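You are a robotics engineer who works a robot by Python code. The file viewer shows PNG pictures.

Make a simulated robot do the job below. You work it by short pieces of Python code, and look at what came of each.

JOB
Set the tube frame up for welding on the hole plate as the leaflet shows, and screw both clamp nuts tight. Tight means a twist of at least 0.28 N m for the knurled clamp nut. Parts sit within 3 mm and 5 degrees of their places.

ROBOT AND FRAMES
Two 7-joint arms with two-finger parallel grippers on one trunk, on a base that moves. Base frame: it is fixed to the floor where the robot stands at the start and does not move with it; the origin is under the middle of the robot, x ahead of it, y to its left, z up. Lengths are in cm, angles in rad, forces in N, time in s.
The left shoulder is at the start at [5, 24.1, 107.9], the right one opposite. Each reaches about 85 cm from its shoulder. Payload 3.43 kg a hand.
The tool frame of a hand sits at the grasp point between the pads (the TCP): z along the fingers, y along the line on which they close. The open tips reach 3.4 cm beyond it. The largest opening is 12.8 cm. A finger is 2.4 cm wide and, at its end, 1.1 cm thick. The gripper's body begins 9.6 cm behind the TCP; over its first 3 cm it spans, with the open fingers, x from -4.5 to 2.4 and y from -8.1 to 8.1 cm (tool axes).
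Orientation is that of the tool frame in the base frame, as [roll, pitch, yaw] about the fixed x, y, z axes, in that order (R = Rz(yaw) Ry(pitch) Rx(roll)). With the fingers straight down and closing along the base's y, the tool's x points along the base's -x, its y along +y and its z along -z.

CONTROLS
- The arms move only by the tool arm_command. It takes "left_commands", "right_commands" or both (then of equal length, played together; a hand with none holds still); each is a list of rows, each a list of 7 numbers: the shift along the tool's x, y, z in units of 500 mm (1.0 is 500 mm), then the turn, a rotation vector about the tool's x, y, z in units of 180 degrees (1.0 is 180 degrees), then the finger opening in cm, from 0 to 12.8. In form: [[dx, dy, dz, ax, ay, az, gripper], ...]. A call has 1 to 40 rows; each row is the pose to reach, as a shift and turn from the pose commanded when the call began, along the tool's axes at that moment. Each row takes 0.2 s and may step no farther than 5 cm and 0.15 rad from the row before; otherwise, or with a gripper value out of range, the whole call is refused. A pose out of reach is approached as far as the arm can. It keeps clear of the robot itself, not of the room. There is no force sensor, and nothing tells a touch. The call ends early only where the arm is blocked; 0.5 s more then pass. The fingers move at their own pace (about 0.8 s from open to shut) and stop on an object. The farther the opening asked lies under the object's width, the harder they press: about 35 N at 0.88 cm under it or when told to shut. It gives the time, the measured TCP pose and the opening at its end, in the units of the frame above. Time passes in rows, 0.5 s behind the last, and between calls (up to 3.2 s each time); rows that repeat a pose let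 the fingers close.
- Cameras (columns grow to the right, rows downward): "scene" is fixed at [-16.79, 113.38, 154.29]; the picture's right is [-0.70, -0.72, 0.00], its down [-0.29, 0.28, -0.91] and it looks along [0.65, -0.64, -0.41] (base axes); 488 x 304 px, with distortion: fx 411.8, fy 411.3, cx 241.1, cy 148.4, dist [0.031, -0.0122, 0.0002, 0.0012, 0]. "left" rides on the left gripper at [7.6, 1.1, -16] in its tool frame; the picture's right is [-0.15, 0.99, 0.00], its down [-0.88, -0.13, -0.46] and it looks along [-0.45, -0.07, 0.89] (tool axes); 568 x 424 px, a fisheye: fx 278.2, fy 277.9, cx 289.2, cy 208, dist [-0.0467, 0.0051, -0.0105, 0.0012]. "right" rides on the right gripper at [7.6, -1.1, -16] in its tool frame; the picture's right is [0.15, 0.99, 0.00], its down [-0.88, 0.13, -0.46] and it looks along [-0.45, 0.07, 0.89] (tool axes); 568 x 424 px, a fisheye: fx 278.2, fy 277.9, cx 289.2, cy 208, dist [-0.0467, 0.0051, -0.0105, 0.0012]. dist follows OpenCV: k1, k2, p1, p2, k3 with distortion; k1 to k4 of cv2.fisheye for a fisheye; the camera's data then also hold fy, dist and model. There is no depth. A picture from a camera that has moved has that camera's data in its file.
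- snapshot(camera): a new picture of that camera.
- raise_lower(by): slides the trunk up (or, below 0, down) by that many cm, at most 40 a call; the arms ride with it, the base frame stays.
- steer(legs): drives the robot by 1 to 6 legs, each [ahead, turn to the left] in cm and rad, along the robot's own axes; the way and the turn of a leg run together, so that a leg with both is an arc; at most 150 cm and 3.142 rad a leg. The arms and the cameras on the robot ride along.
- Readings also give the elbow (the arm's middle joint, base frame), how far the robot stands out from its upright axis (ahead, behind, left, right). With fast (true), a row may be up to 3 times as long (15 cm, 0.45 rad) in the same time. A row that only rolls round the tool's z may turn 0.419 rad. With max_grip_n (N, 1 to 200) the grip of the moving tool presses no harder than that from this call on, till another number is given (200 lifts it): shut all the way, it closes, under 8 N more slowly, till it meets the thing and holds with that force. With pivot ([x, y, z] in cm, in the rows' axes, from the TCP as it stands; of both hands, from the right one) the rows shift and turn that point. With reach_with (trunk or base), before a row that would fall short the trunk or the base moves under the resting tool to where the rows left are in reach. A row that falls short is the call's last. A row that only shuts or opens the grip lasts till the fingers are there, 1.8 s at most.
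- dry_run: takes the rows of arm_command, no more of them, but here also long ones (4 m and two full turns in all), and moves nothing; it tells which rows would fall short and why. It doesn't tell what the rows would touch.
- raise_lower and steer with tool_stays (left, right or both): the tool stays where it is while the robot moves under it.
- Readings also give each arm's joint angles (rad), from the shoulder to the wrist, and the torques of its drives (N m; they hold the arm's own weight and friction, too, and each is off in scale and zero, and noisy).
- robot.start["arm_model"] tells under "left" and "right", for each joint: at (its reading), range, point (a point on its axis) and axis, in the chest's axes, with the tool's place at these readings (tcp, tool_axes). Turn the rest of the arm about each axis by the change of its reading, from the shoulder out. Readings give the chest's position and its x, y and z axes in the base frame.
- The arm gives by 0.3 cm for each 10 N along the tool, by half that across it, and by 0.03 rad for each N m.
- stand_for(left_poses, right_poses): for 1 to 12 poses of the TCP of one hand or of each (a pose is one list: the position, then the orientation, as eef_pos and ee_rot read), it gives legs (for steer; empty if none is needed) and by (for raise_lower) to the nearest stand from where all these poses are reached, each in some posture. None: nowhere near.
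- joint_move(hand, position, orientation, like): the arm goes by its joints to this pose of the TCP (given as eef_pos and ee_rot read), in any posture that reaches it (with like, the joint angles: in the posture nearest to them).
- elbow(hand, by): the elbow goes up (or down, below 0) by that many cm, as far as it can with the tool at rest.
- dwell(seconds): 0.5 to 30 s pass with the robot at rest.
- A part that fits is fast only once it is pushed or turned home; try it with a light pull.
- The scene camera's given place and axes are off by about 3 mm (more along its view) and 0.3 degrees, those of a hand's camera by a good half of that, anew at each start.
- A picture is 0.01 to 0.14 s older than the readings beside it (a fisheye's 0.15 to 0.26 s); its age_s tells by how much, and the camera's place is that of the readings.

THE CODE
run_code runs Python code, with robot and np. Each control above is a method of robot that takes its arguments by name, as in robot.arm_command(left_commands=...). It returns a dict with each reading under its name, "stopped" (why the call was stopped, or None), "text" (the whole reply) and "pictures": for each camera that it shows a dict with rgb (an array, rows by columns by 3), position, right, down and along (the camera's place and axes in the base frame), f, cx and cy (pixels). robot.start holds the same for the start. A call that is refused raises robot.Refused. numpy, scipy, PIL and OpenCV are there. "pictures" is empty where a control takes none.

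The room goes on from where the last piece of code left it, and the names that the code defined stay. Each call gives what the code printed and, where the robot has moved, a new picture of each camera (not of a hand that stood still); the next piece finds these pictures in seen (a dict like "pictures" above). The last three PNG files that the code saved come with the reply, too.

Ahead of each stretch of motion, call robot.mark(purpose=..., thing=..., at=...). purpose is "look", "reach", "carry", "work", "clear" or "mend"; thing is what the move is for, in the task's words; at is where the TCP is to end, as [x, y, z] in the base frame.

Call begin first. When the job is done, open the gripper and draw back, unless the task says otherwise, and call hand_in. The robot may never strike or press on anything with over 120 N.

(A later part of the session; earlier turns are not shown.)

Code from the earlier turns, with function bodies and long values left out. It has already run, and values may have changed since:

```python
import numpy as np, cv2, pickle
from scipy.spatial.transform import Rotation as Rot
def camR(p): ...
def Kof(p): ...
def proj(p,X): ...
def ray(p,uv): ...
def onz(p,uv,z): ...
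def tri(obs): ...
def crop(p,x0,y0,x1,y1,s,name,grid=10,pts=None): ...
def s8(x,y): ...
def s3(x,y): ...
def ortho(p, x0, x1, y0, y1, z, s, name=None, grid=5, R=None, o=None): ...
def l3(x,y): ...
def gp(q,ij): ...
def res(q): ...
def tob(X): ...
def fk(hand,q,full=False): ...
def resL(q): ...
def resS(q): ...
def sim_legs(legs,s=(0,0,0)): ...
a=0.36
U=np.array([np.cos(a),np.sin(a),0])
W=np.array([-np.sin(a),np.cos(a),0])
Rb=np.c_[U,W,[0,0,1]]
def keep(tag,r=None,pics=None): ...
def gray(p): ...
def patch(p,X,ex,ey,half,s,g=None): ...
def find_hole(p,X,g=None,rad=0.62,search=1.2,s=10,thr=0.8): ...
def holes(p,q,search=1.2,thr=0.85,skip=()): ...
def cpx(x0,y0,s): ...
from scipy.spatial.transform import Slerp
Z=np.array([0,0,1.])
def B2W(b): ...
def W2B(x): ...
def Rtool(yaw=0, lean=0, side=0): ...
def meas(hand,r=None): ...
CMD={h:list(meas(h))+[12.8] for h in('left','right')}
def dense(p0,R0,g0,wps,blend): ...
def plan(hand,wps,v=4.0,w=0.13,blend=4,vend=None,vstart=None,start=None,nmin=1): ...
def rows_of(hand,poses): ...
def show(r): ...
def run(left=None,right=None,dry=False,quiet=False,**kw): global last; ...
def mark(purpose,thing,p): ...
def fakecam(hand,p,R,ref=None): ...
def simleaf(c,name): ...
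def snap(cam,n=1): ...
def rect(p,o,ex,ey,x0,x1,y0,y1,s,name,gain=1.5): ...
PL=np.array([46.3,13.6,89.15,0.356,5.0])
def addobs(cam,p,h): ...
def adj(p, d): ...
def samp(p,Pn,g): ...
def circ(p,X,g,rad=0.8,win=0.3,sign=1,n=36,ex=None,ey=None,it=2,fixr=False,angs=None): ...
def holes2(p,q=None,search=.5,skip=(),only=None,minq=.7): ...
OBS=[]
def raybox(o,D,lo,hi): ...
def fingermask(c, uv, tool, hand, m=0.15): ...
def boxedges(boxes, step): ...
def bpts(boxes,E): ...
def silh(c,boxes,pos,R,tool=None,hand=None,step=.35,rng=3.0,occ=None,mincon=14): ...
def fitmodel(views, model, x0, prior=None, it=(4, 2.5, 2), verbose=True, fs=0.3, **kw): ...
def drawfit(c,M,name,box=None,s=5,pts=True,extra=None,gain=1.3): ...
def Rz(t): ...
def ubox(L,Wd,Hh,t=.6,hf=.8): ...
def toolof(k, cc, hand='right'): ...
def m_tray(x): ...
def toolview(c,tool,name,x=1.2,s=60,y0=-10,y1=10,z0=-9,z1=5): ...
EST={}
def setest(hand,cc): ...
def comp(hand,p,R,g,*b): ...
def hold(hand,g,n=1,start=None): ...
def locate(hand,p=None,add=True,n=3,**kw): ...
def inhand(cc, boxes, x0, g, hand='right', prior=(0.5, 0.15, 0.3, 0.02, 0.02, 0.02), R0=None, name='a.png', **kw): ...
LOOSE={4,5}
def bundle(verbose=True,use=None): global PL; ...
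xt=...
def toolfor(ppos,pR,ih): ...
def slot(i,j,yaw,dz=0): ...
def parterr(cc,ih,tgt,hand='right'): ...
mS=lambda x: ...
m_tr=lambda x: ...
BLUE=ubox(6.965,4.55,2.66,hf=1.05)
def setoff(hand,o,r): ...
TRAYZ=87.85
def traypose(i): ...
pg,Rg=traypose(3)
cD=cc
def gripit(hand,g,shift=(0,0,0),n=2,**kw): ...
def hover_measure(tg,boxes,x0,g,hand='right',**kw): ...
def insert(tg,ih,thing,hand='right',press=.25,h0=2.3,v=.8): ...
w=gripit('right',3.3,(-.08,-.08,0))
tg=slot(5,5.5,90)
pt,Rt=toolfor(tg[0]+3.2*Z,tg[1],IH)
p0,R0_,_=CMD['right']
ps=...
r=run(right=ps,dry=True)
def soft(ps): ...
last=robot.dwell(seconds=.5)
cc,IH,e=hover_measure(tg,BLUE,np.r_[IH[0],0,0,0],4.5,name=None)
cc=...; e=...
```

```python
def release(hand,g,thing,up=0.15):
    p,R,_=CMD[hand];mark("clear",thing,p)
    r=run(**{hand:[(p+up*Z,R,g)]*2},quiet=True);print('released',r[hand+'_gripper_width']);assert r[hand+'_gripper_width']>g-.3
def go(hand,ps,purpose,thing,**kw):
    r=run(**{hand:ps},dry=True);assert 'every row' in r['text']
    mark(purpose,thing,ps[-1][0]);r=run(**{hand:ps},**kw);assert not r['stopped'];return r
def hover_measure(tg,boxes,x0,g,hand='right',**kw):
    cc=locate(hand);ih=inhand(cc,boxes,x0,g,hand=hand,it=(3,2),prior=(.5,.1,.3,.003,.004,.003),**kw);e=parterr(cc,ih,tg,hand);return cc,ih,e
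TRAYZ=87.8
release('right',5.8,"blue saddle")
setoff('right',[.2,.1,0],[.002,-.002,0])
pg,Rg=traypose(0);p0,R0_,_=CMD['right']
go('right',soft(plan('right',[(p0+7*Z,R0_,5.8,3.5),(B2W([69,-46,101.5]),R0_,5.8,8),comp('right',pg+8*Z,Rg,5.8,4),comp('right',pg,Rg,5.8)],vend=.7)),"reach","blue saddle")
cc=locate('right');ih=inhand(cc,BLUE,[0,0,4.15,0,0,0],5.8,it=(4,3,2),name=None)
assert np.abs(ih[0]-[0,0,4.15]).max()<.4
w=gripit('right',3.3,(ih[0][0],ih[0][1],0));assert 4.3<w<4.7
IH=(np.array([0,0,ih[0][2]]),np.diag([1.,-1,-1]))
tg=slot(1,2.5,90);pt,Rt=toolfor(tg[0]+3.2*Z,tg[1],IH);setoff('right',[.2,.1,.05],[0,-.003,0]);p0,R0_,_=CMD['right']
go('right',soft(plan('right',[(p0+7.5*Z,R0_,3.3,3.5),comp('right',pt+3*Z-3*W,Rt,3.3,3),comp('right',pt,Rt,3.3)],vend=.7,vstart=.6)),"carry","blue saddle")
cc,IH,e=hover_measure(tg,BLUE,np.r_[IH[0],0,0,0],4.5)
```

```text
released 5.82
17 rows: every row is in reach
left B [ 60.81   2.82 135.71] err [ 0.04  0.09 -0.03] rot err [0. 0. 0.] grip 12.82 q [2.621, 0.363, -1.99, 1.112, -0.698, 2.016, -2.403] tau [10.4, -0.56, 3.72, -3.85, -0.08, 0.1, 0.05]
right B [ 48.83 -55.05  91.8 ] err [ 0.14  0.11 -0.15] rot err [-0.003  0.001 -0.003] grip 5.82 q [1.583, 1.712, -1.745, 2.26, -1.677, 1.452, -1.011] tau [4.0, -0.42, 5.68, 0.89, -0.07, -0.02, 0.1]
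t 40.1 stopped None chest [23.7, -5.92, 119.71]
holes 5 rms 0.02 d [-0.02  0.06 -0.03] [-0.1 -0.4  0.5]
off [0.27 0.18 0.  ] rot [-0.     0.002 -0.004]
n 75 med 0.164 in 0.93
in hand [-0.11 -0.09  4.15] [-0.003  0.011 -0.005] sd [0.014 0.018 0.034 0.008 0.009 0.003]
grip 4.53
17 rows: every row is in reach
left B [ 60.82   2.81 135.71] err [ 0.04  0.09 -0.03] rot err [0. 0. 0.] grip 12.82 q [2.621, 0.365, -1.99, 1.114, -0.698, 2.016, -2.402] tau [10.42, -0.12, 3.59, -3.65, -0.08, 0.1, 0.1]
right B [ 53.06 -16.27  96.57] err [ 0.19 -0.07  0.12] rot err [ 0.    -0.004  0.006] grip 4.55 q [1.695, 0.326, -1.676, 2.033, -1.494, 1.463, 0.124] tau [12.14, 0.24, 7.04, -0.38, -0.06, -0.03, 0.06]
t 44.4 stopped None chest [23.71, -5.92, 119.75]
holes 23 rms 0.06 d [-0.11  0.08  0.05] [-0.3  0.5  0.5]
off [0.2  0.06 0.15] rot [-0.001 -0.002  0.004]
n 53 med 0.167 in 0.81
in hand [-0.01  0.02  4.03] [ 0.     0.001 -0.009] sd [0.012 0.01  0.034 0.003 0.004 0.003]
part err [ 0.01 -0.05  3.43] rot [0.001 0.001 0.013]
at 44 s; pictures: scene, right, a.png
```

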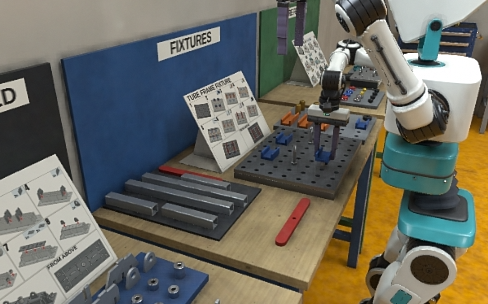

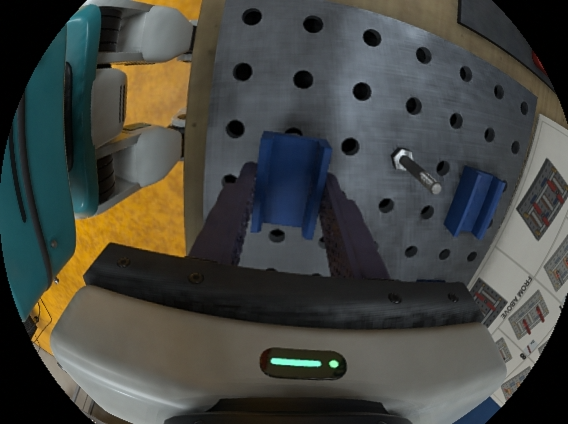

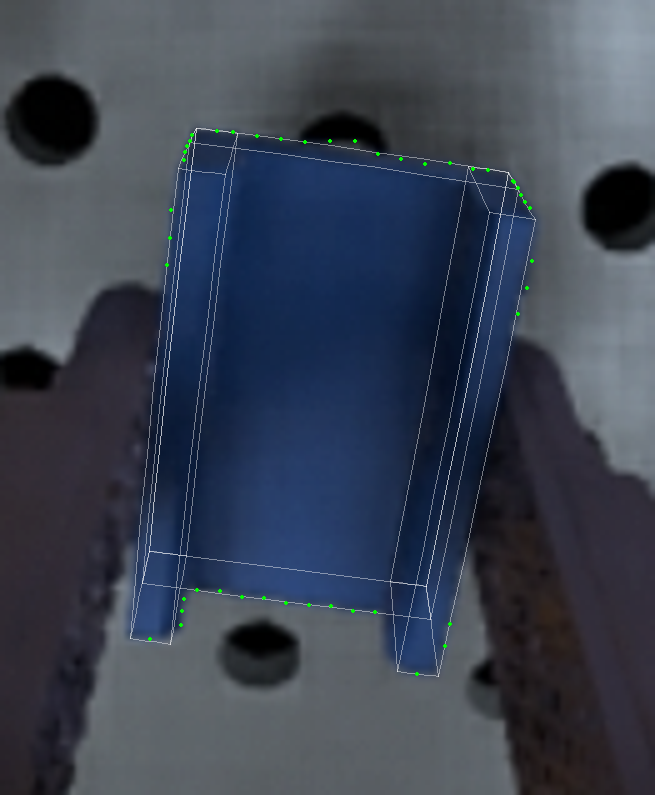

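```python
insert(tg,IH,"blue saddle")
cc,IH2,e=hover_measure(tg,BLUE,np.r_[IH[0],0,0,0],4.5,name=None)
assert e[0][2]<.2 and np.abs(e[0][:2]).max()<.2
release('right',5.8,"blue saddle")
setoff('right',[.25,.12,0],[0,0,-.002])
pg,Rg=traypose(2);p0,R0_,_=CMD['right']
go('right',soft(plan('right',[(p0+7*Z,R0_,5.8,3.5),comp('right',pg+8*Z,Rg,5.8,4),comp('right',pg,Rg,5.8)],vend=.7)),"reach","blue saddle")
cc=cC=locate('right');ih=inhand(cc,BLUE,[0,0,4.15,0,0,0],5.8,it=(4,3,2),name=None)
assert np.abs(ih[0]-[0,0,4.15]).max()<.4
w=gripit('right',3.3,(ih[0][0],ih[0][1],0));assert 4.3<w<4.7
IH=(np.array([0,0,ih[0][2]]),np.diag([1.,-1,-1]))
tg=slot(1,5.5,90);pt,Rt=toolfor(tg[0]+3.2*Z,tg[1],IH);setoff('right',[.2,.05,.1],[0,-.003,.004]);p0,R0_,_=CMD['right']
go('right',soft(plan('right',[(p0+7.5*Z,R0_,3.3,3.5),comp('right',pt+3*Z-3*W,Rt,3.3,3),comp('right',pt,Rt,3.3)],vend=.7,vstart=.6)),"carry","blue saddle")
cc,IH,e=hover_measure(tg,BLUE,np.r_[IH[0],0,0,0],4.5)
```

```text
left B [ 60.89   2.62 135.72] err [ 0.11 -0.11 -0.02] rot err [ 0.    -0.002 -0.   ] grip 12.82 q [2.621, 0.363, -1.99, 1.112, -0.698, 2.016, -2.403] tau [10.22, 0.11, 3.5, -3.67, -0.08, 0.11, 0.08]
right B [ 53.   -16.07  93.2 ] err [0.14 0.08 0.42] rot err [-0.002 -0.004  0.002] grip 4.55 q [1.651, 0.312, -1.744, 2.026, -1.569, 1.407, 0.148] tau [8.64, -0.46, 4.45, 0.0, -0.27, -1.13, 0.0]
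t 45.9 stopped None chest [23.57, -5.9, 119.73]
holes 21 rms 0.07 d [-0.   -0.09  0.09] [-1.1 -0.2  0.5]
off [0.2  0.12 0.42] rot [-0.001 -0.004  0.001]
n 53 med 0.13 in 0.85
in hand [-0.01  0.02  4.02] [-0.    0.   -0.01] sd [0.011 0.01  0.03  0.003 0.004 0.003]
part err [0.02 0.05 0.03] rot [-0.002 -0.002 -0.002]
released 5.83
20 rows: every row is in reach
left B [ 60.84   2.71 135.72] err [ 0.06 -0.01 -0.02] rot err [0. 0. 0.] grip 12.82 q [2.621, 0.367, -1.99, 1.121, -0.698, 2.011, -2.4] tau [10.15, -0.66, 3.52, -4.16, -0.09, 0.2, 0.08]
right B [ 48.68 -64.76  92.  ] err [ 0.07 -0.12  0.05] rot err [ 0.002  0.001 -0.003] grip 5.83 q [1.73, 1.834, -1.841, 2.014, -1.658, 1.482, -1.379] tau [2.81, -2.19, 6.47, 0.48, 0.01, -0.03, 0.07]
t 51.1 stopped None chest [23.63, -5.96, 119.84]
holes 0
off [ 0.12  0.19 -0.  ] rot [ 0.002 -0.    -0.004]
n 73 med 0.169 in 0.92
in hand [-0.03 -0.07  4.14] [0.012 0.004 0.004] sd [0.013 0.018 0.032 0.008 0.009 0.003]
grip 4.51
16 rows: every row is in reach
left B [ 60.83   2.69 135.73] err [ 0.05 -0.03 -0.01] rot err [0. 0. 0.] grip 12.82 q [2.621, 0.363, -1.99, 1.11, -0.698, 2.018, -2.403] tau [10.14, -0.07, 3.72, -3.74, -0.1, 0.11, 0.07]
right B [ 52.9  -31.22  96.43] err [ 0.06 -0.06  0.04] rot err [-0.    -0.002  0.001] grip 4.51 q [1.698, 0.873, -1.695, 2.295, -1.525, 1.497, -0.15] tau [10.42, -0.42, 6.06, -0.15, -0.02, -0.08, 0.03]
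t 55.4 stopped None chest [23.66, -5.96, 119.71]
holes 20 rms 0.07 d [-0.11  0.06  0.06] [ 0.3 -0.6 -0.7]
off [0.12 0.01 0.18] rot [ 0.002 -0.002  0.001]
n 55 med 0.212 in 0.87
in hand [0.01 0.01 4.03] [-0.001  0.001 -0.003] sd [0.013 0.012 0.031 0.003 0.004 0.004]
part err [-0.08 -0.02  3.38] rot [ 0.002 -0.     0.001]
at 55 s; pictures: scene, right, a.png
```

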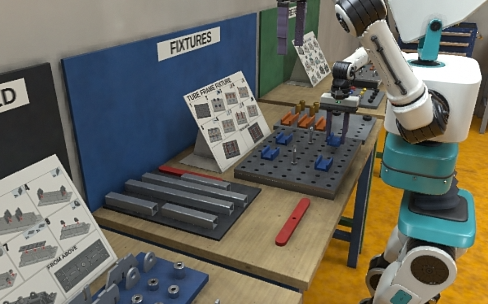

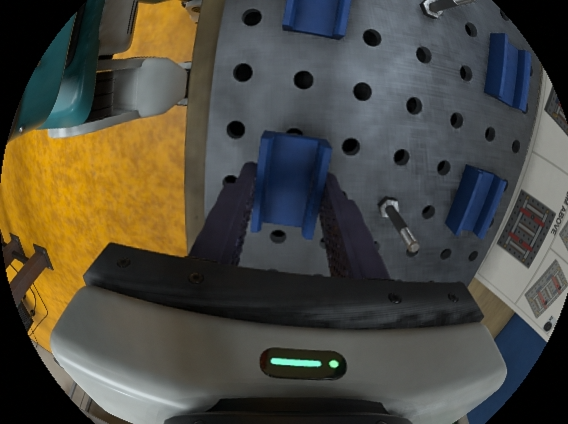

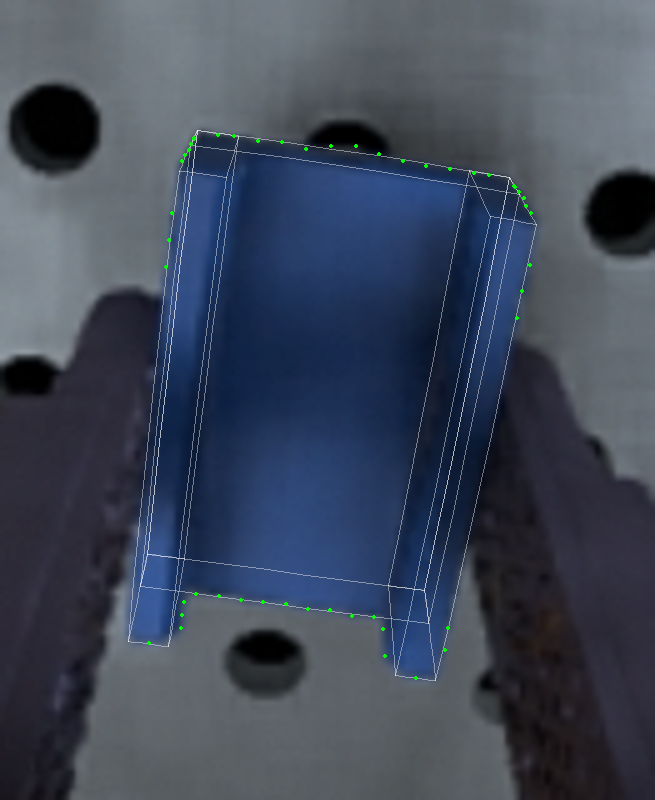

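```python
insert(tg,IH,"blue saddle")
cc,IH2,e=hover_measure(tg,BLUE,np.r_[IH[0],0,0,0],4.5,name=None)
assert e[0][2]<.2 and np.abs(e[0][:2]).max()<.2
release('right',5.8,"blue saddle")
ORNG=ubox(11.96,4.55,2.66,hf=1.05)
setoff('right',[.22,.12,0],[.001,0,-.002])
pg,Rg=traypose(4);pg=pg-2.3*W;p0,R0_,_=CMD['right']
go('right',soft(plan('right',[(p0+7*Z,R0_,5.8,3.5),(B2W([55,-44,101]),R0_,5.8,8),comp('right',pg+8*Z,Rg,5.8,4),comp('right',pg,Rg,5.8)],vend=.7)),"reach","orange saddle")
cc=cO=locate('right');ih=inhand(cc,ORNG,[2.3,0,4.15,0,0,0],5.8,it=(4,3,2))
```

```text
left B [ 60.78   2.63 135.79] err [ 0.01 -0.1   0.05] rot err [ 0.    -0.002 -0.   ] grip 12.82 q [2.621, 0.365, -1.99, 1.114, -0.698, 2.016, -2.402] tau [10.37, 0.06, 3.49, -3.62, -0.08, 0.13, 0.07]
right B [ 52.95 -31.18  93.32] err [ 0.03 -0.06  0.56] rot err [ 0.002 -0.002  0.004] grip 4.51 q [1.644, 0.864, -1.763, 2.285, -1.623, 1.436, -0.148] tau [7.12, -1.91, 4.45, -0.31, -0.29, -1.4, -0.05]
t 56.9 stopped None chest [23.68, -5.96, 119.76]
holes 18 rms 0.05 d [ 0.02 -0.02  0.06] [-0.8 -0.  -0.4]
off [0.14 0.06 0.48] rot [ 0.005 -0.002  0.004]
n 55 med 0.165 in 0.89
in hand [0.01 0.02 4.04] [-0.002 -0.    -0.006] sd [0.012 0.013 0.032 0.005 0.004 0.003]
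part err [0.03 0.06 0.04] rot [ 0.002 -0.001  0.005]
released 5.82
16 rows: every row is in reach
left B [ 60.73   2.72 135.81] err [-0.04 -0.    0.07] rot err [0. 0. 0.] grip 12.82 q [2.62, 0.37, -1.988, 1.124, -0.7, 2.009, -2.398] tau [10.28, -0.56, 3.55, -3.74, -0.08, 0.09, 0.07]
right B [ 64.15 -60.05  92.03] err [ 0.18 -0.04  0.08] rot err [ 0.001  0.001 -0.003] grip 5.83 q [1.611, 1.299, -1.758, 1.618, -1.567, 1.422, -1.25] tau [9.71, -0.61, 6.81, 0.48, -0.02, -0.08, 0.12]
t 61.0 stopped None chest [23.67, -5.89, 120.06]
holes 1
off [0.22 0.21 0.  ] rot [ 0.005  0.003 -0.004]
n 97 med 0.116 in 0.94
in hand [2.1  0.04 4.32] [-0.001  0.004 -0.001] sd [0.008 0.033 0.023 0.013 0.004 0.001]
at 61 s; pictures: scene, right, a.png
```

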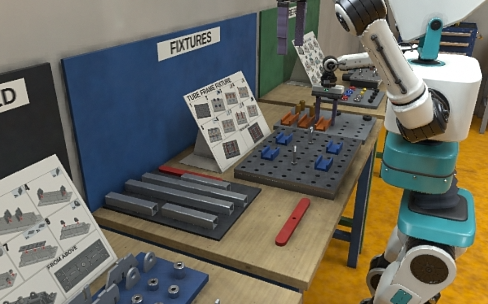

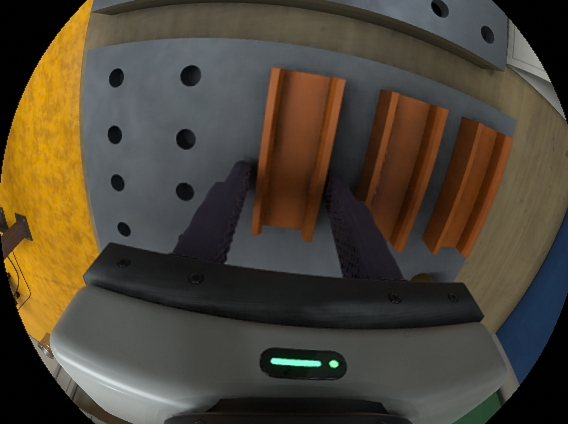

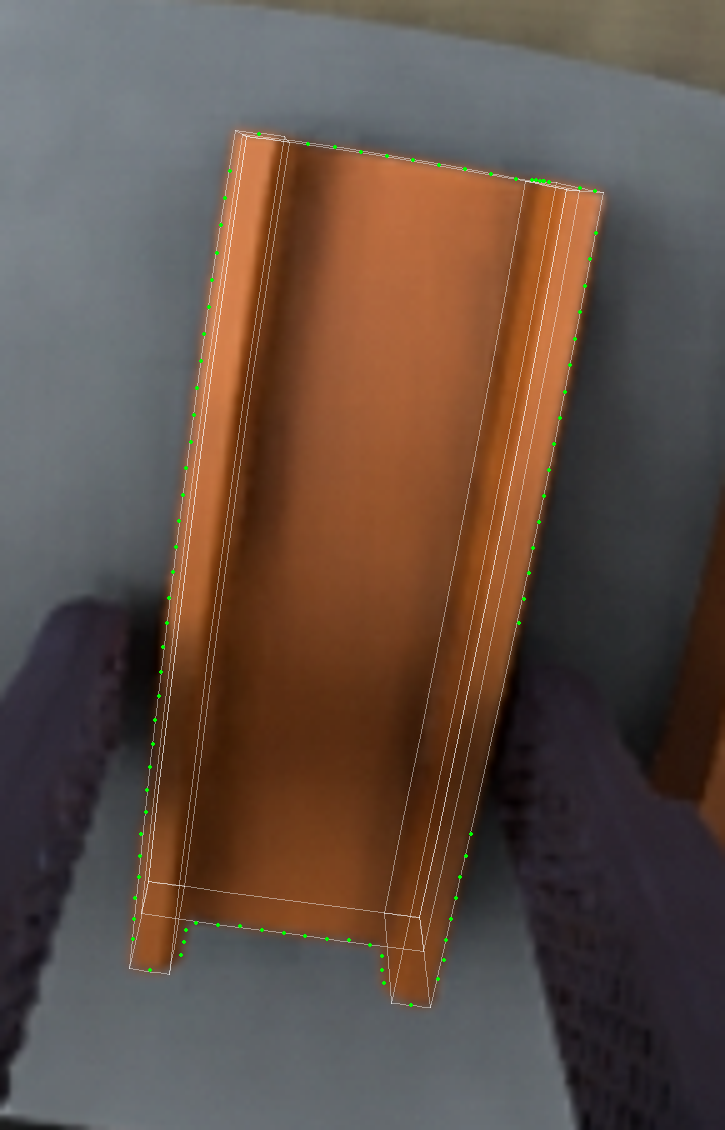

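```python
w=gripit('right',3.3,(-.1,.04,0));assert 4.3<w<4.7
IH=(np.array([2.2,0,4.3]),np.diag([1.,-1,-1]))
tg=slot(3,1,0);pt,Rt=toolfor(tg[0]+3.3*Z,tg[1],IH);print(W2B(pt),W2B(Rt[:,0]))
setoff('right',[.2,.05,.1],[0,-.003,.002]);p0,R0_,_=CMD['right']
psR=soft(plan('right',[(p0+6*Z,R0_,3.3,0),(p0+13*Z+3*W,Rtool(-98),3.3,5),comp('right',pt+9*Z,Rt,3.3,4),comp('right',pt,Rt,3.3)],vend=.7,vstart=.6))
psL=soft(plan('left',[(B2W([66,17,126]),Rtool(90,-10),12.8,10),(B2W([77,20,110]),Rtool(180,-25),12.8)],w=.145))
print(len(psR),len(psL))
r=run(left=psL,right=psR,dry=True)
if 'every row' in r['text']:
    mark("carry","orange saddle",pt);run(left=psL,right=psR)
    cc,IH,e=hover_measure(tg,ORNG,np.r_[IH[0],0,0,0],4.5)
```

```text
grip 4.54
[60.884 -8.617 96.75 ] [ 1.    -0.002  0.   ]
23 24
24 rows: every row is in reach
left B [ 77.24  19.94 109.88] err [ 0.24 -0.06 -0.12] rot err [-0.001  0.003 -0.004] grip 12.82 q [2.232, 0.953, -2.129, 1.627, -1.449, 1.196, 0.613] tau [11.95, -4.48, 6.48, -1.79, -0.43, -0.4, 0.1]
right B [60.77 -8.62 96.7 ] err [0.09 0.05 0.05] rot err [-0.001  0.     0.003] grip 4.54 q [1.758, 0.058, -1.772, 1.557, -1.377, 1.389, 1.463] tau [15.42, 1.47, 7.6, -1.12, -0.02, 0.03, 0.03]
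t 67.0 stopped None chest [23.69, -5.88, 120.07]
holes 31 rms 0.06 d [0.05 0.01 0.09] [-0.8  0.5 -1. ]
off [ 0.21  0.01 -0.04] rot [-0.002 -0.002  0.002]
n 77 med 0.134 in 0.91
in hand [ 2.23 -0.    4.15] [ 0.     0.003 -0.003] sd [0.007 0.01  0.02  0.003 0.004 0.002]
part err [ 0.03 -0.05  3.3 ] rot [-0.002 -0.002  0.004]
at 67 s; pictures: scene, right, left, a.png
```

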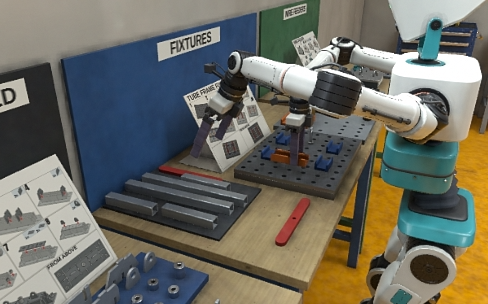

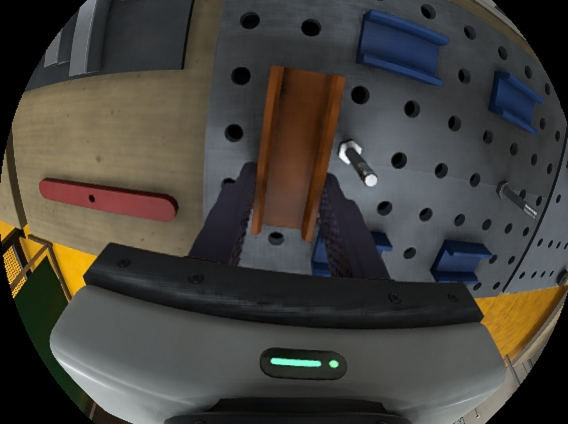

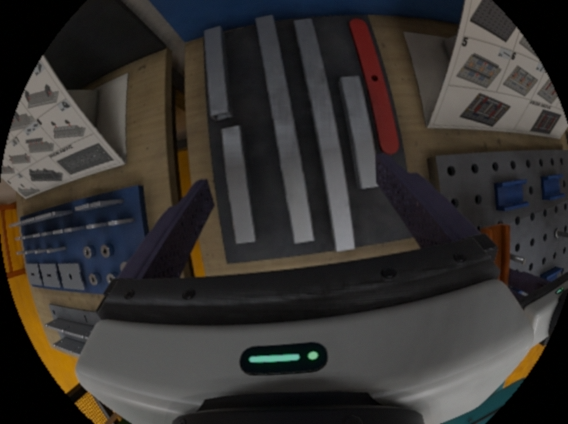

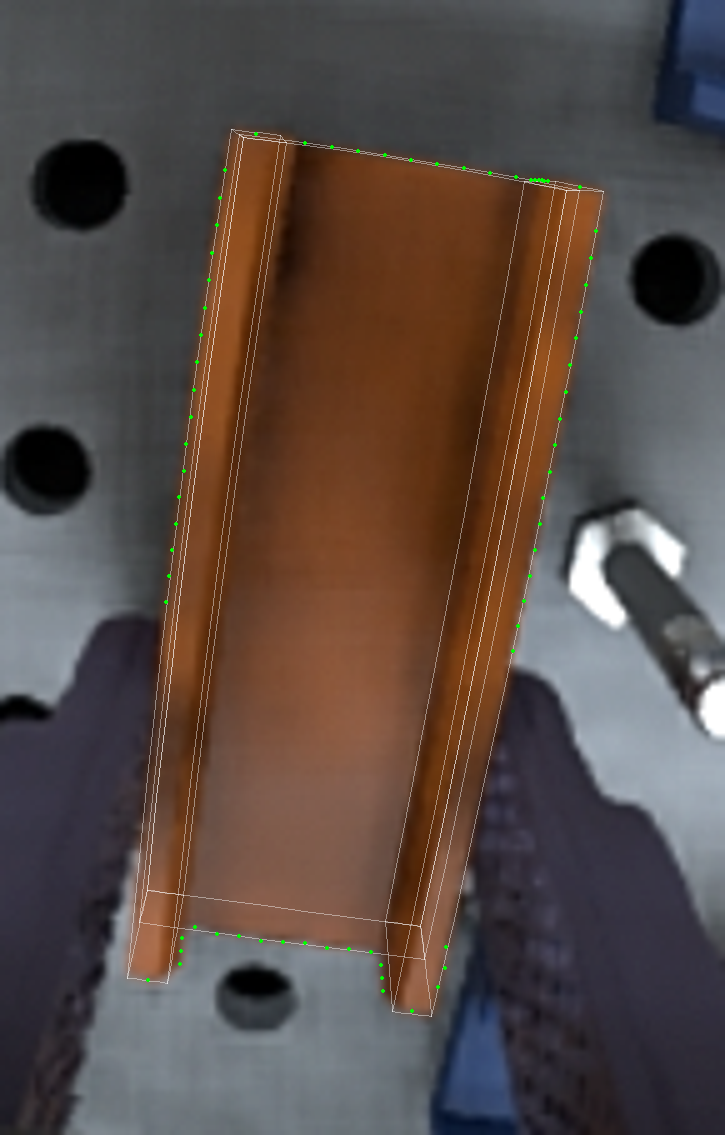

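```python
cR_o1=cc
insert(tg,IH,"orange saddle")
cc,IH2,e=hover_measure(tg,ORNG,np.r_[IH[0],0,0,0],4.5,name=None)
assert e[0][2]<.25 and np.abs(e[0][:2]).max()<.2
release('right',5.6,"orange saddle")
cL2=locate('left',n=6);iL2=len(OBS)-1
setoff('right',[.22,.15,0],[.002,0,-.002])
pg,Rg=traypose(6);pg=pg+1.5*W;p0,R0_,_=CMD['right']
go('right',soft(plan('right',[(p0+10.5*Z,R0_,5.6,3.5),comp('right',pg+9*Z+2*W-U,Rg,5.8,4),comp('right',pg,Rg,5.8)],vend=.7)),"reach","orange saddle")
cc=cO3=locate('right');ih=inhand(cc,ORNG,[-1.5,0,4.2,0,0,0],5.8,it=(4,3,2))
```

```text
left B [ 77.07  19.96 109.92] err [ 0.07 -0.04 -0.08] rot err [-0.001  0.001 -0.006] grip 12.82 q [2.232, 0.953, -2.129, 1.628, -1.449, 1.196, 0.611] tau [11.71, -3.92, 6.35, -2.1, -0.36, -0.37, 0.08]
right B [60.72 -8.54 93.44] err [0.05 0.09 0.34] rot err [-0.002 -0.003  0.005] grip 4.54 q [1.703, 0.045, -1.815, 1.548, -1.428, 1.339, 1.473] tau [12.72, 0.02, 5.5, -0.91, -0.43, -0.33, 0.22]
t 68.5 stopped None chest [23.65, -5.91, 120.08]
holes 24 rms 0.06 d [0.06 0.06 0.06] [-1.1 -0.  -1.3]
off [0.24 0.05 0.25] rot [-0.002 -0.005  0.003]
n 77 med 0.154 in 0.92
in hand [2.23 0.   4.14] [ 0.     0.005 -0.005] sd [0.008 0.011 0.021 0.003 0.004 0.002]
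part err [0.05 0.03 0.07] rot [-0.001 -0.006  0.003]
released 5.65
holes 15 rms 0.12 d [0.09 0.13 0.15] [-0.2 -3.1  0.8]
off [ 0.05 -0.07 -0.11] rot [ 0.     0.003 -0.005]
22 rows: every row is in reach
left B [ 77.07  20.   109.9 ] err [ 0.07  0.   -0.1 ] rot err [-0.001  0.003 -0.006] grip 12.82 q [2.234, 0.955, -2.129, 1.628, -1.45, 1.196, 0.611] tau [12.14, -4.39, 6.7, -2.12, -0.35, -0.32, 0.09]
right B [ 79.53 -56.23  91.82] err [ 0.07  0.03 -0.13] rot err [0.003 0.001 0.003] grip 5.78 q [1.532, 0.717, -1.677, 0.808, -1.501, 1.457, -1.485] tau [15.91, 0.03, 4.77, -0.32, 0.03, -0.06, 0.06]
t 74.1 stopped None chest [23.67, -5.89, 120.09]
holes 0
off [ 0.16  0.02 -0.  ] rot [0.003 0.001 0.   ]
n 78 med 0.1 in 1.0
in hand [-1.61  0.23  4.24] [ 0.002 -0.004  0.004] sd [0.01  0.017 0.031 0.007 0.008 0.001]
at 74 s; pictures: scene, right, a.png
```

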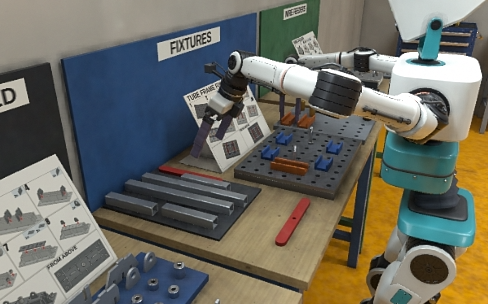

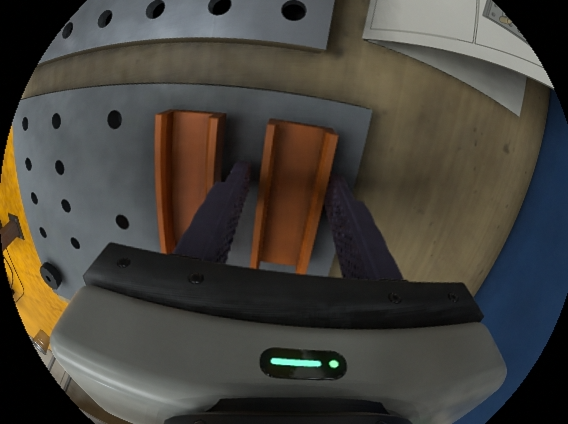

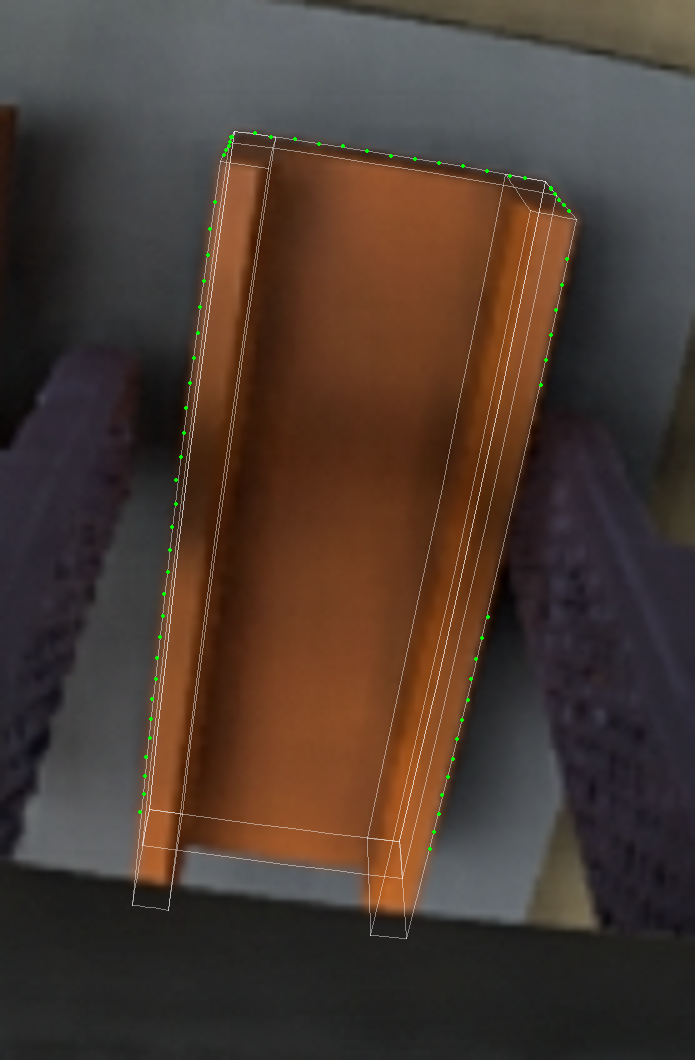

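```python
w=gripit('right',3.3,(0,.2,0));assert 4.3<w<4.7
IH=(np.array([-1.61,0,4.15]),np.diag([1.,-1,-1]))
tg=slot(3,4,0);pt,Rt=toolfor(tg[0]+3.3*Z,tg[1],IH);print(W2B(pt),W2B(Rt[:,0]))
setoff('right',[.2,.02,0],[-.001,-.002,.002]);p0,R0_,_=CMD['right']
go('right',soft(plan('right',[(p0+4*Z,R0_,3.3,0),(p0+13*Z+3*W-2*U,Rtool(-98),3.3,5),comp('right',pt+9*Z,Rt,3.3,4),comp('right',pt,Rt,3.3)],vend=.7,vstart=.6)),"carry","orange saddle")
cc,IH,e=hover_measure(tg,ORNG,np.r_[IH[0],0,0,0],4.5)
```

```text
grip 4.54
[ 64.666 -23.624  96.6  ] [ 1.    -0.002  0.   ]
22 rows: every row is in reach
left B [ 77.08  20.   109.89] err [ 0.08  0.   -0.11] rot err [-0.001  0.003 -0.006] grip 12.82 q [2.238, 0.953, -2.126, 1.625, -1.445, 1.203, 0.607] tau [12.12, -4.01, 6.79, -2.18, -0.36, -0.3, 0.08]
right B [ 64.49 -23.51  96.67] err [0.03 0.14 0.07] rot err [ 0.001 -0.004  0.002] grip 4.54 q [1.761, 0.496, -1.789, 1.761, -1.429, 1.414, 1.237] tau [14.54, -0.36, 7.27, -0.97, -0.02, 0.0, 0.04]
t 79.5 stopped None chest [23.53, -5.89, 119.69]
holes 25 rms 0.08 d [ 0.01  0.05 -0.11] [ 1.   1.  -0.2]
off [0.22 0.07 0.19] rot [ 0.001 -0.005  0.002]
n 56 med 0.146 in 0.98
in hand [-1.6   0.    4.18] [-0.    -0.     0.003] sd [0.01  0.011 0.046 0.003 0.004 0.002]
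part err [0.04 0.06 3.46] rot [ 0.002 -0.003 -0.002]
at 80 s; pictures: scene, right, a.png
```

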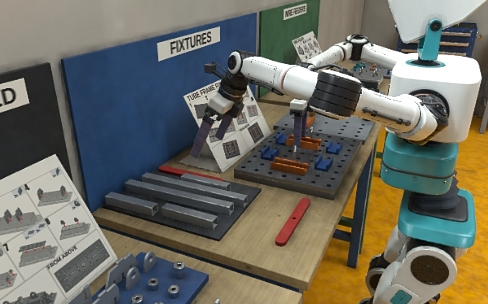

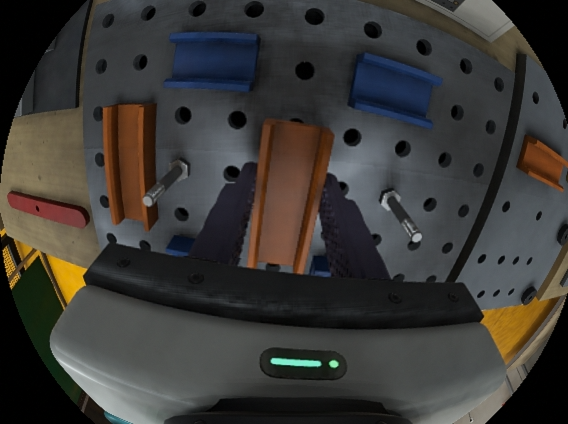

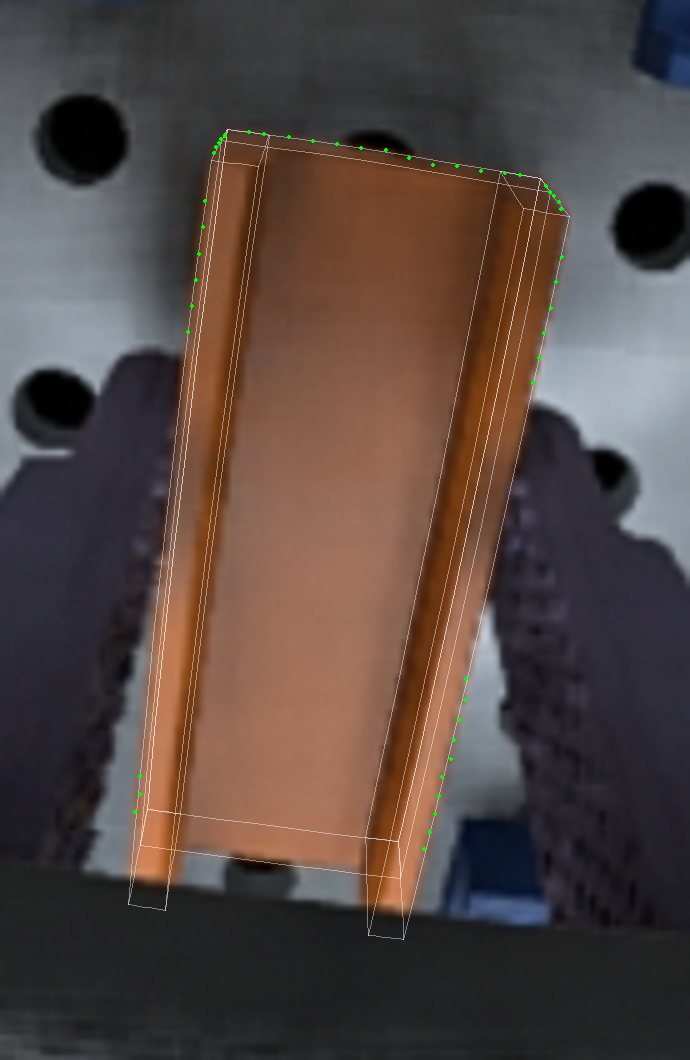

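```python
cR_o2=cc
insert(tg,IH,"orange saddle")
cc,IH2,e=hover_measure(tg,ORNG,np.r_[IH[0],0,0,0],4.5,name=None)
assert e[0][2]<.25 and np.abs(e[0][:2]).max()<.2
release('right',5.8,"orange saddle")
setoff('right',[.15,.1,0],[.003,0,-.001])
pg,Rg=traypose(5);pg=pg-2.4*W;p0,R0_,_=CMD['right']
go('right',soft(plan('right',[(p0+10.5*Z,R0_,5.8,3.5),comp('right',pg+9.5*Z+2*W-U,Rg,5.8,4),comp('right',pg,Rg,5.8)],vend=.7)),"reach","orange saddle")
cc=cO2=locate('right');ih=inhand(cc,ORNG,[2.3,0,4.2,0,0,0],5.8,it=(4,3,2),name=None)
assert np.abs(ih[0]-[2.3,0,4.2]).max()<.4
w=gripit('right',3.3,(0,ih[0][1],0));assert 4.3<w<4.7
IH=(np.array([ih[0][0],0,4.15]),np.diag([1.,-1,-1]))
tg=slot(3,7,0);pt,Rt=toolfor(tg[0]+3.3*Z,tg[1],IH)
setoff('right',[.2,.05,.1],[0,-.003,.002]);p0,R0_,_=CMD['right']
go('right',soft(plan('right',[(p0+4*Z,R0_,3.3,0),(p0+12*Z+3*W-2*U,Rtool(-110),3.3,5),comp('right',pt+8.5*Z,Rt,3.3,3.5),comp('right',pt,Rt,3.3)],vend=.7,vstart=.6)),"carry","orange saddle")
cc,IH,e=hover_measure(tg,ORNG,np.r_[IH[0],0,0,0],4.5)
```

```text
left B [ 77.05  20.07 109.97] err [ 0.05  0.07 -0.03] rot err [-0.001  0.001 -0.006] grip 12.82 q [2.238, 0.953, -2.126, 1.625, -1.445, 1.201, 0.607] tau [11.91, -4.18, 6.59, -2.17, -0.36, -0.34, 0.08]
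right B [ 64.54 -23.7   93.43] err [ 0.1  -0.01  0.54] rot err [ 0.001 -0.004  0.001] grip 4.54 q [1.703, 0.485, -1.82, 1.747, -1.484, 1.368, 1.237] tau [10.89, -0.14, 4.91, -0.17, -0.45, -0.65, 0.05]
t 81.1 stopped None chest [23.57, -5.95, 119.58]
holes 19 rms 0.07 d [-0.   -0.07  0.13] [ 0.1 -0.2 -0.8]
off [0.3  0.09 0.55] rot [ 0.002 -0.004 -0.   ]
n 50 med 0.094 in 0.98
in hand [-1.61  0.01  4.15] [ 0.    -0.001  0.001] sd [0.01  0.009 0.041 0.003 0.004 0.001]
part err [0.07 0.01 0.14] rot [ 0.     0.002 -0.001]
released 5.78
22 rows: every row is in reach
left B [ 77.23  20.01 109.9 ] err [ 0.23  0.01 -0.1 ] rot err [-0.001  0.003 -0.006] grip 12.82 q [2.239, 0.953, -2.126, 1.625, -1.443, 1.203, 0.607] tau [12.0, -4.28, 6.59, -2.18, -0.36, -0.31, 0.09]
right B [ 72.   -60.11  92.  ] err [0.19 0.   0.05] rot err [ 0.001 -0.005 -0.001] grip 5.78 q [1.618, 1.042, -1.782, 1.244, -1.497, 1.414, -1.375] tau [13.57, -0.93, 6.55, -0.69, 0.04, 0.11, 0.06]
t 86.9 stopped None chest [23.6, -5.95, 119.71]
holes 0
off [ 0.15  0.25 -0.04] rot [ 0.003 -0.005 -0.002]
n 97 med 0.14 in 0.94
in hand [ 2.25 -0.09  4.24] [0.001 0.008 0.   ] sd [0.008 0.031 0.022 0.013 0.004 0.001]
grip 4.53
20 rows: every row is in reach
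left B [ 77.25  20.   109.89] err [ 0.25 -0.   -0.11] rot err [-0.001  0.003 -0.006] grip 12.82 q [2.238, 0.953, -2.126, 1.625, -1.445, 1.201, 0.609] tau [12.27, -4.15, 6.64, -2.07, -0.36, -0.31, 0.07]
right B [ 60.76 -38.45  96.61] err [0.18 0.22 0.11] rot err [ 0.002 -0.     0.002] grip 4.53 q [1.77, 0.993, -1.794, 2.021, -1.492, 1.473, 1.016] tau [12.01, -0.62, 7.19, 0.02, -0.11, -0.01, 0.1]
t 92.0 stopped None chest [23.62, -5.95, 119.8]
holes 19 rms 0.07 d [ 0.02  0.01 -0.15] [-0.8 -1.   1.3]
off [0.42 0.11 0.21] rot [ 0.003 -0.001  0.   ]
n 73 med 0.116 in 0.95
in hand [2.17 0.02 4.19] [-0.     0.003 -0.005] sd [0.007 0.01  0.02  0.003 0.004 0.002]
part err [0.13 0.05 3.36] rot [ 0.003 -0.     0.003]
at 92 s; pictures: scene, right, a.png
```

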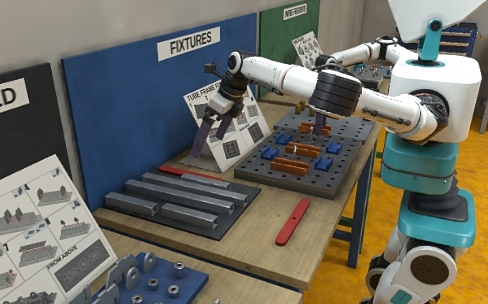

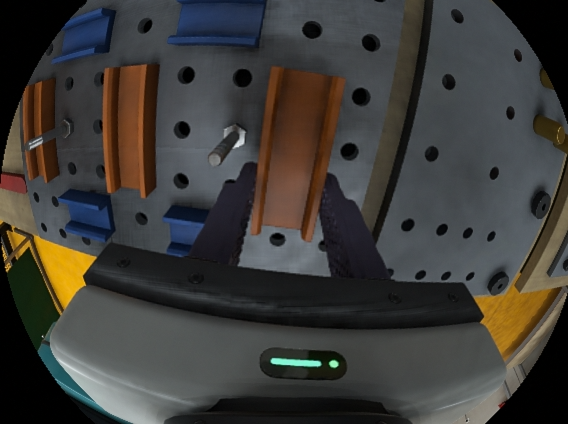

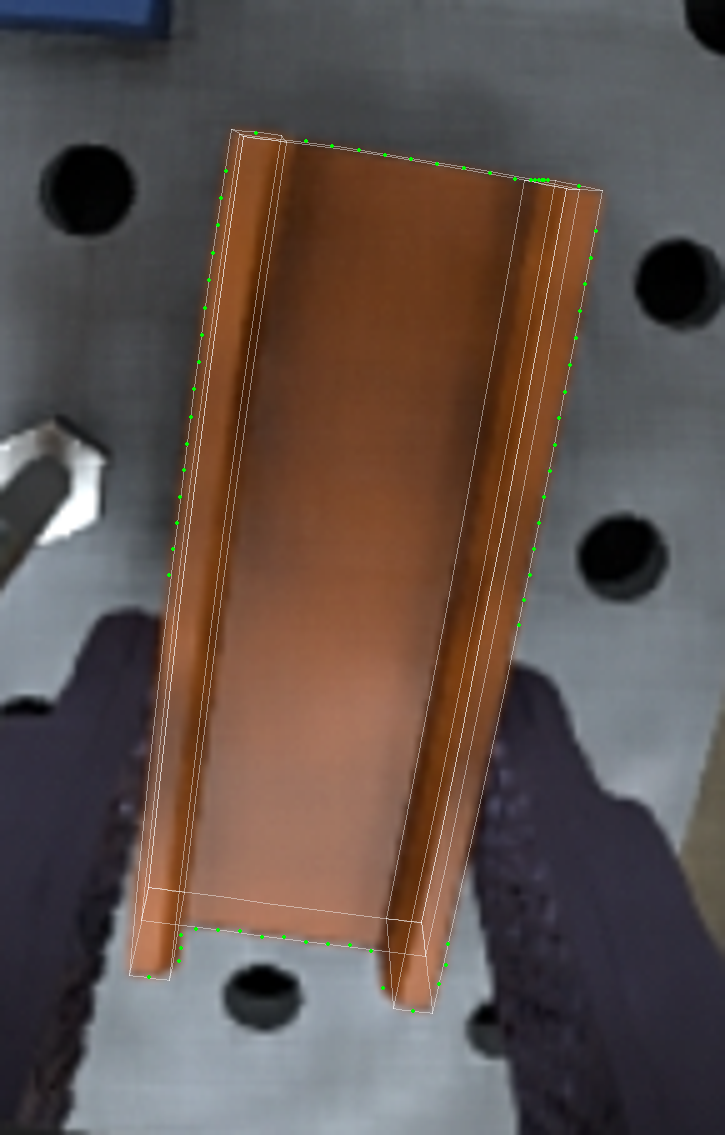

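```python
cR_o3=cc
insert(tg,IH,"orange saddle")
cc,IH2,e=hover_measure(tg,ORNG,np.r_[IH[0],0,0,0],4.5,name=None)
CC=bundle()
crop(cD,410,215,540,330,8,'a.png',10);crop(cC,400,200,560,330,7,'b.png',10);crop(CC[3],70,180,130,245,14,'c.png',5)
```

```text
left B [ 77.2   20.04 109.91] err [ 0.2   0.04 -0.09] rot err [-0.001  0.001 -0.006] grip 12.82 q [2.238, 0.953, -2.126, 1.627, -1.445, 1.201, 0.609] tau [11.6, -4.13, 6.6, -1.99, -0.38, -0.37, 0.07]
right B [ 60.76 -38.75  93.39] err [ 0.32 -0.05  0.5 ] rot err [0.001 0.001 0.004] grip 4.53 q [1.73, 0.984, -1.855, 2.019, -1.553, 1.401, 1.023] tau [8.26, -0.65, 4.18, 0.18, 0.05, -0.21, 0.04]
t 93.5 stopped None chest [23.6, -6.0, 119.71]
holes 15 rms 0.07 d [ 0.09 -0.05 -0.12] [-0.5 -0.7  0.7]
off [0.44 0.06 0.51] rot [ 0.002 -0.001  0.004]
n 75 med 0.117 in 0.92
in hand [2.17 0.01 4.19] [-0.     0.008 -0.005] sd [0.007 0.01  0.021 0.003 0.004 0.002]
part err [ 0.02 -0.04  0.06] rot [-0.002 -0.006  0.003]
plate [46.277 13.583 89.152  0.358  5.   ] [0.021 0.023 0.058 0.001]
HE L [-0.236  0.033  0.031] [-2.346 -0.12   1.234] R [ 0.012 -0.131  0.207] [-0.112  3.699 -4.426] rms 0.8856402525866816
19 right 25 [ 0.014  0.011 -0.1  ] [-0.083  0.742 -0.088]
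20 right 19 [-0.005 -0.035  0.09 ] [ 1.026 -0.755 -0.923]
21 right 19 [ 0.004  0.005 -0.118] [-0.047 -0.94   0.551]
22 right 15 [ 0.047 -0.024 -0.111] [0.832 0.49  0.979]
at 94 s; pictures: scene, right, a.png, b.png, c.png
```

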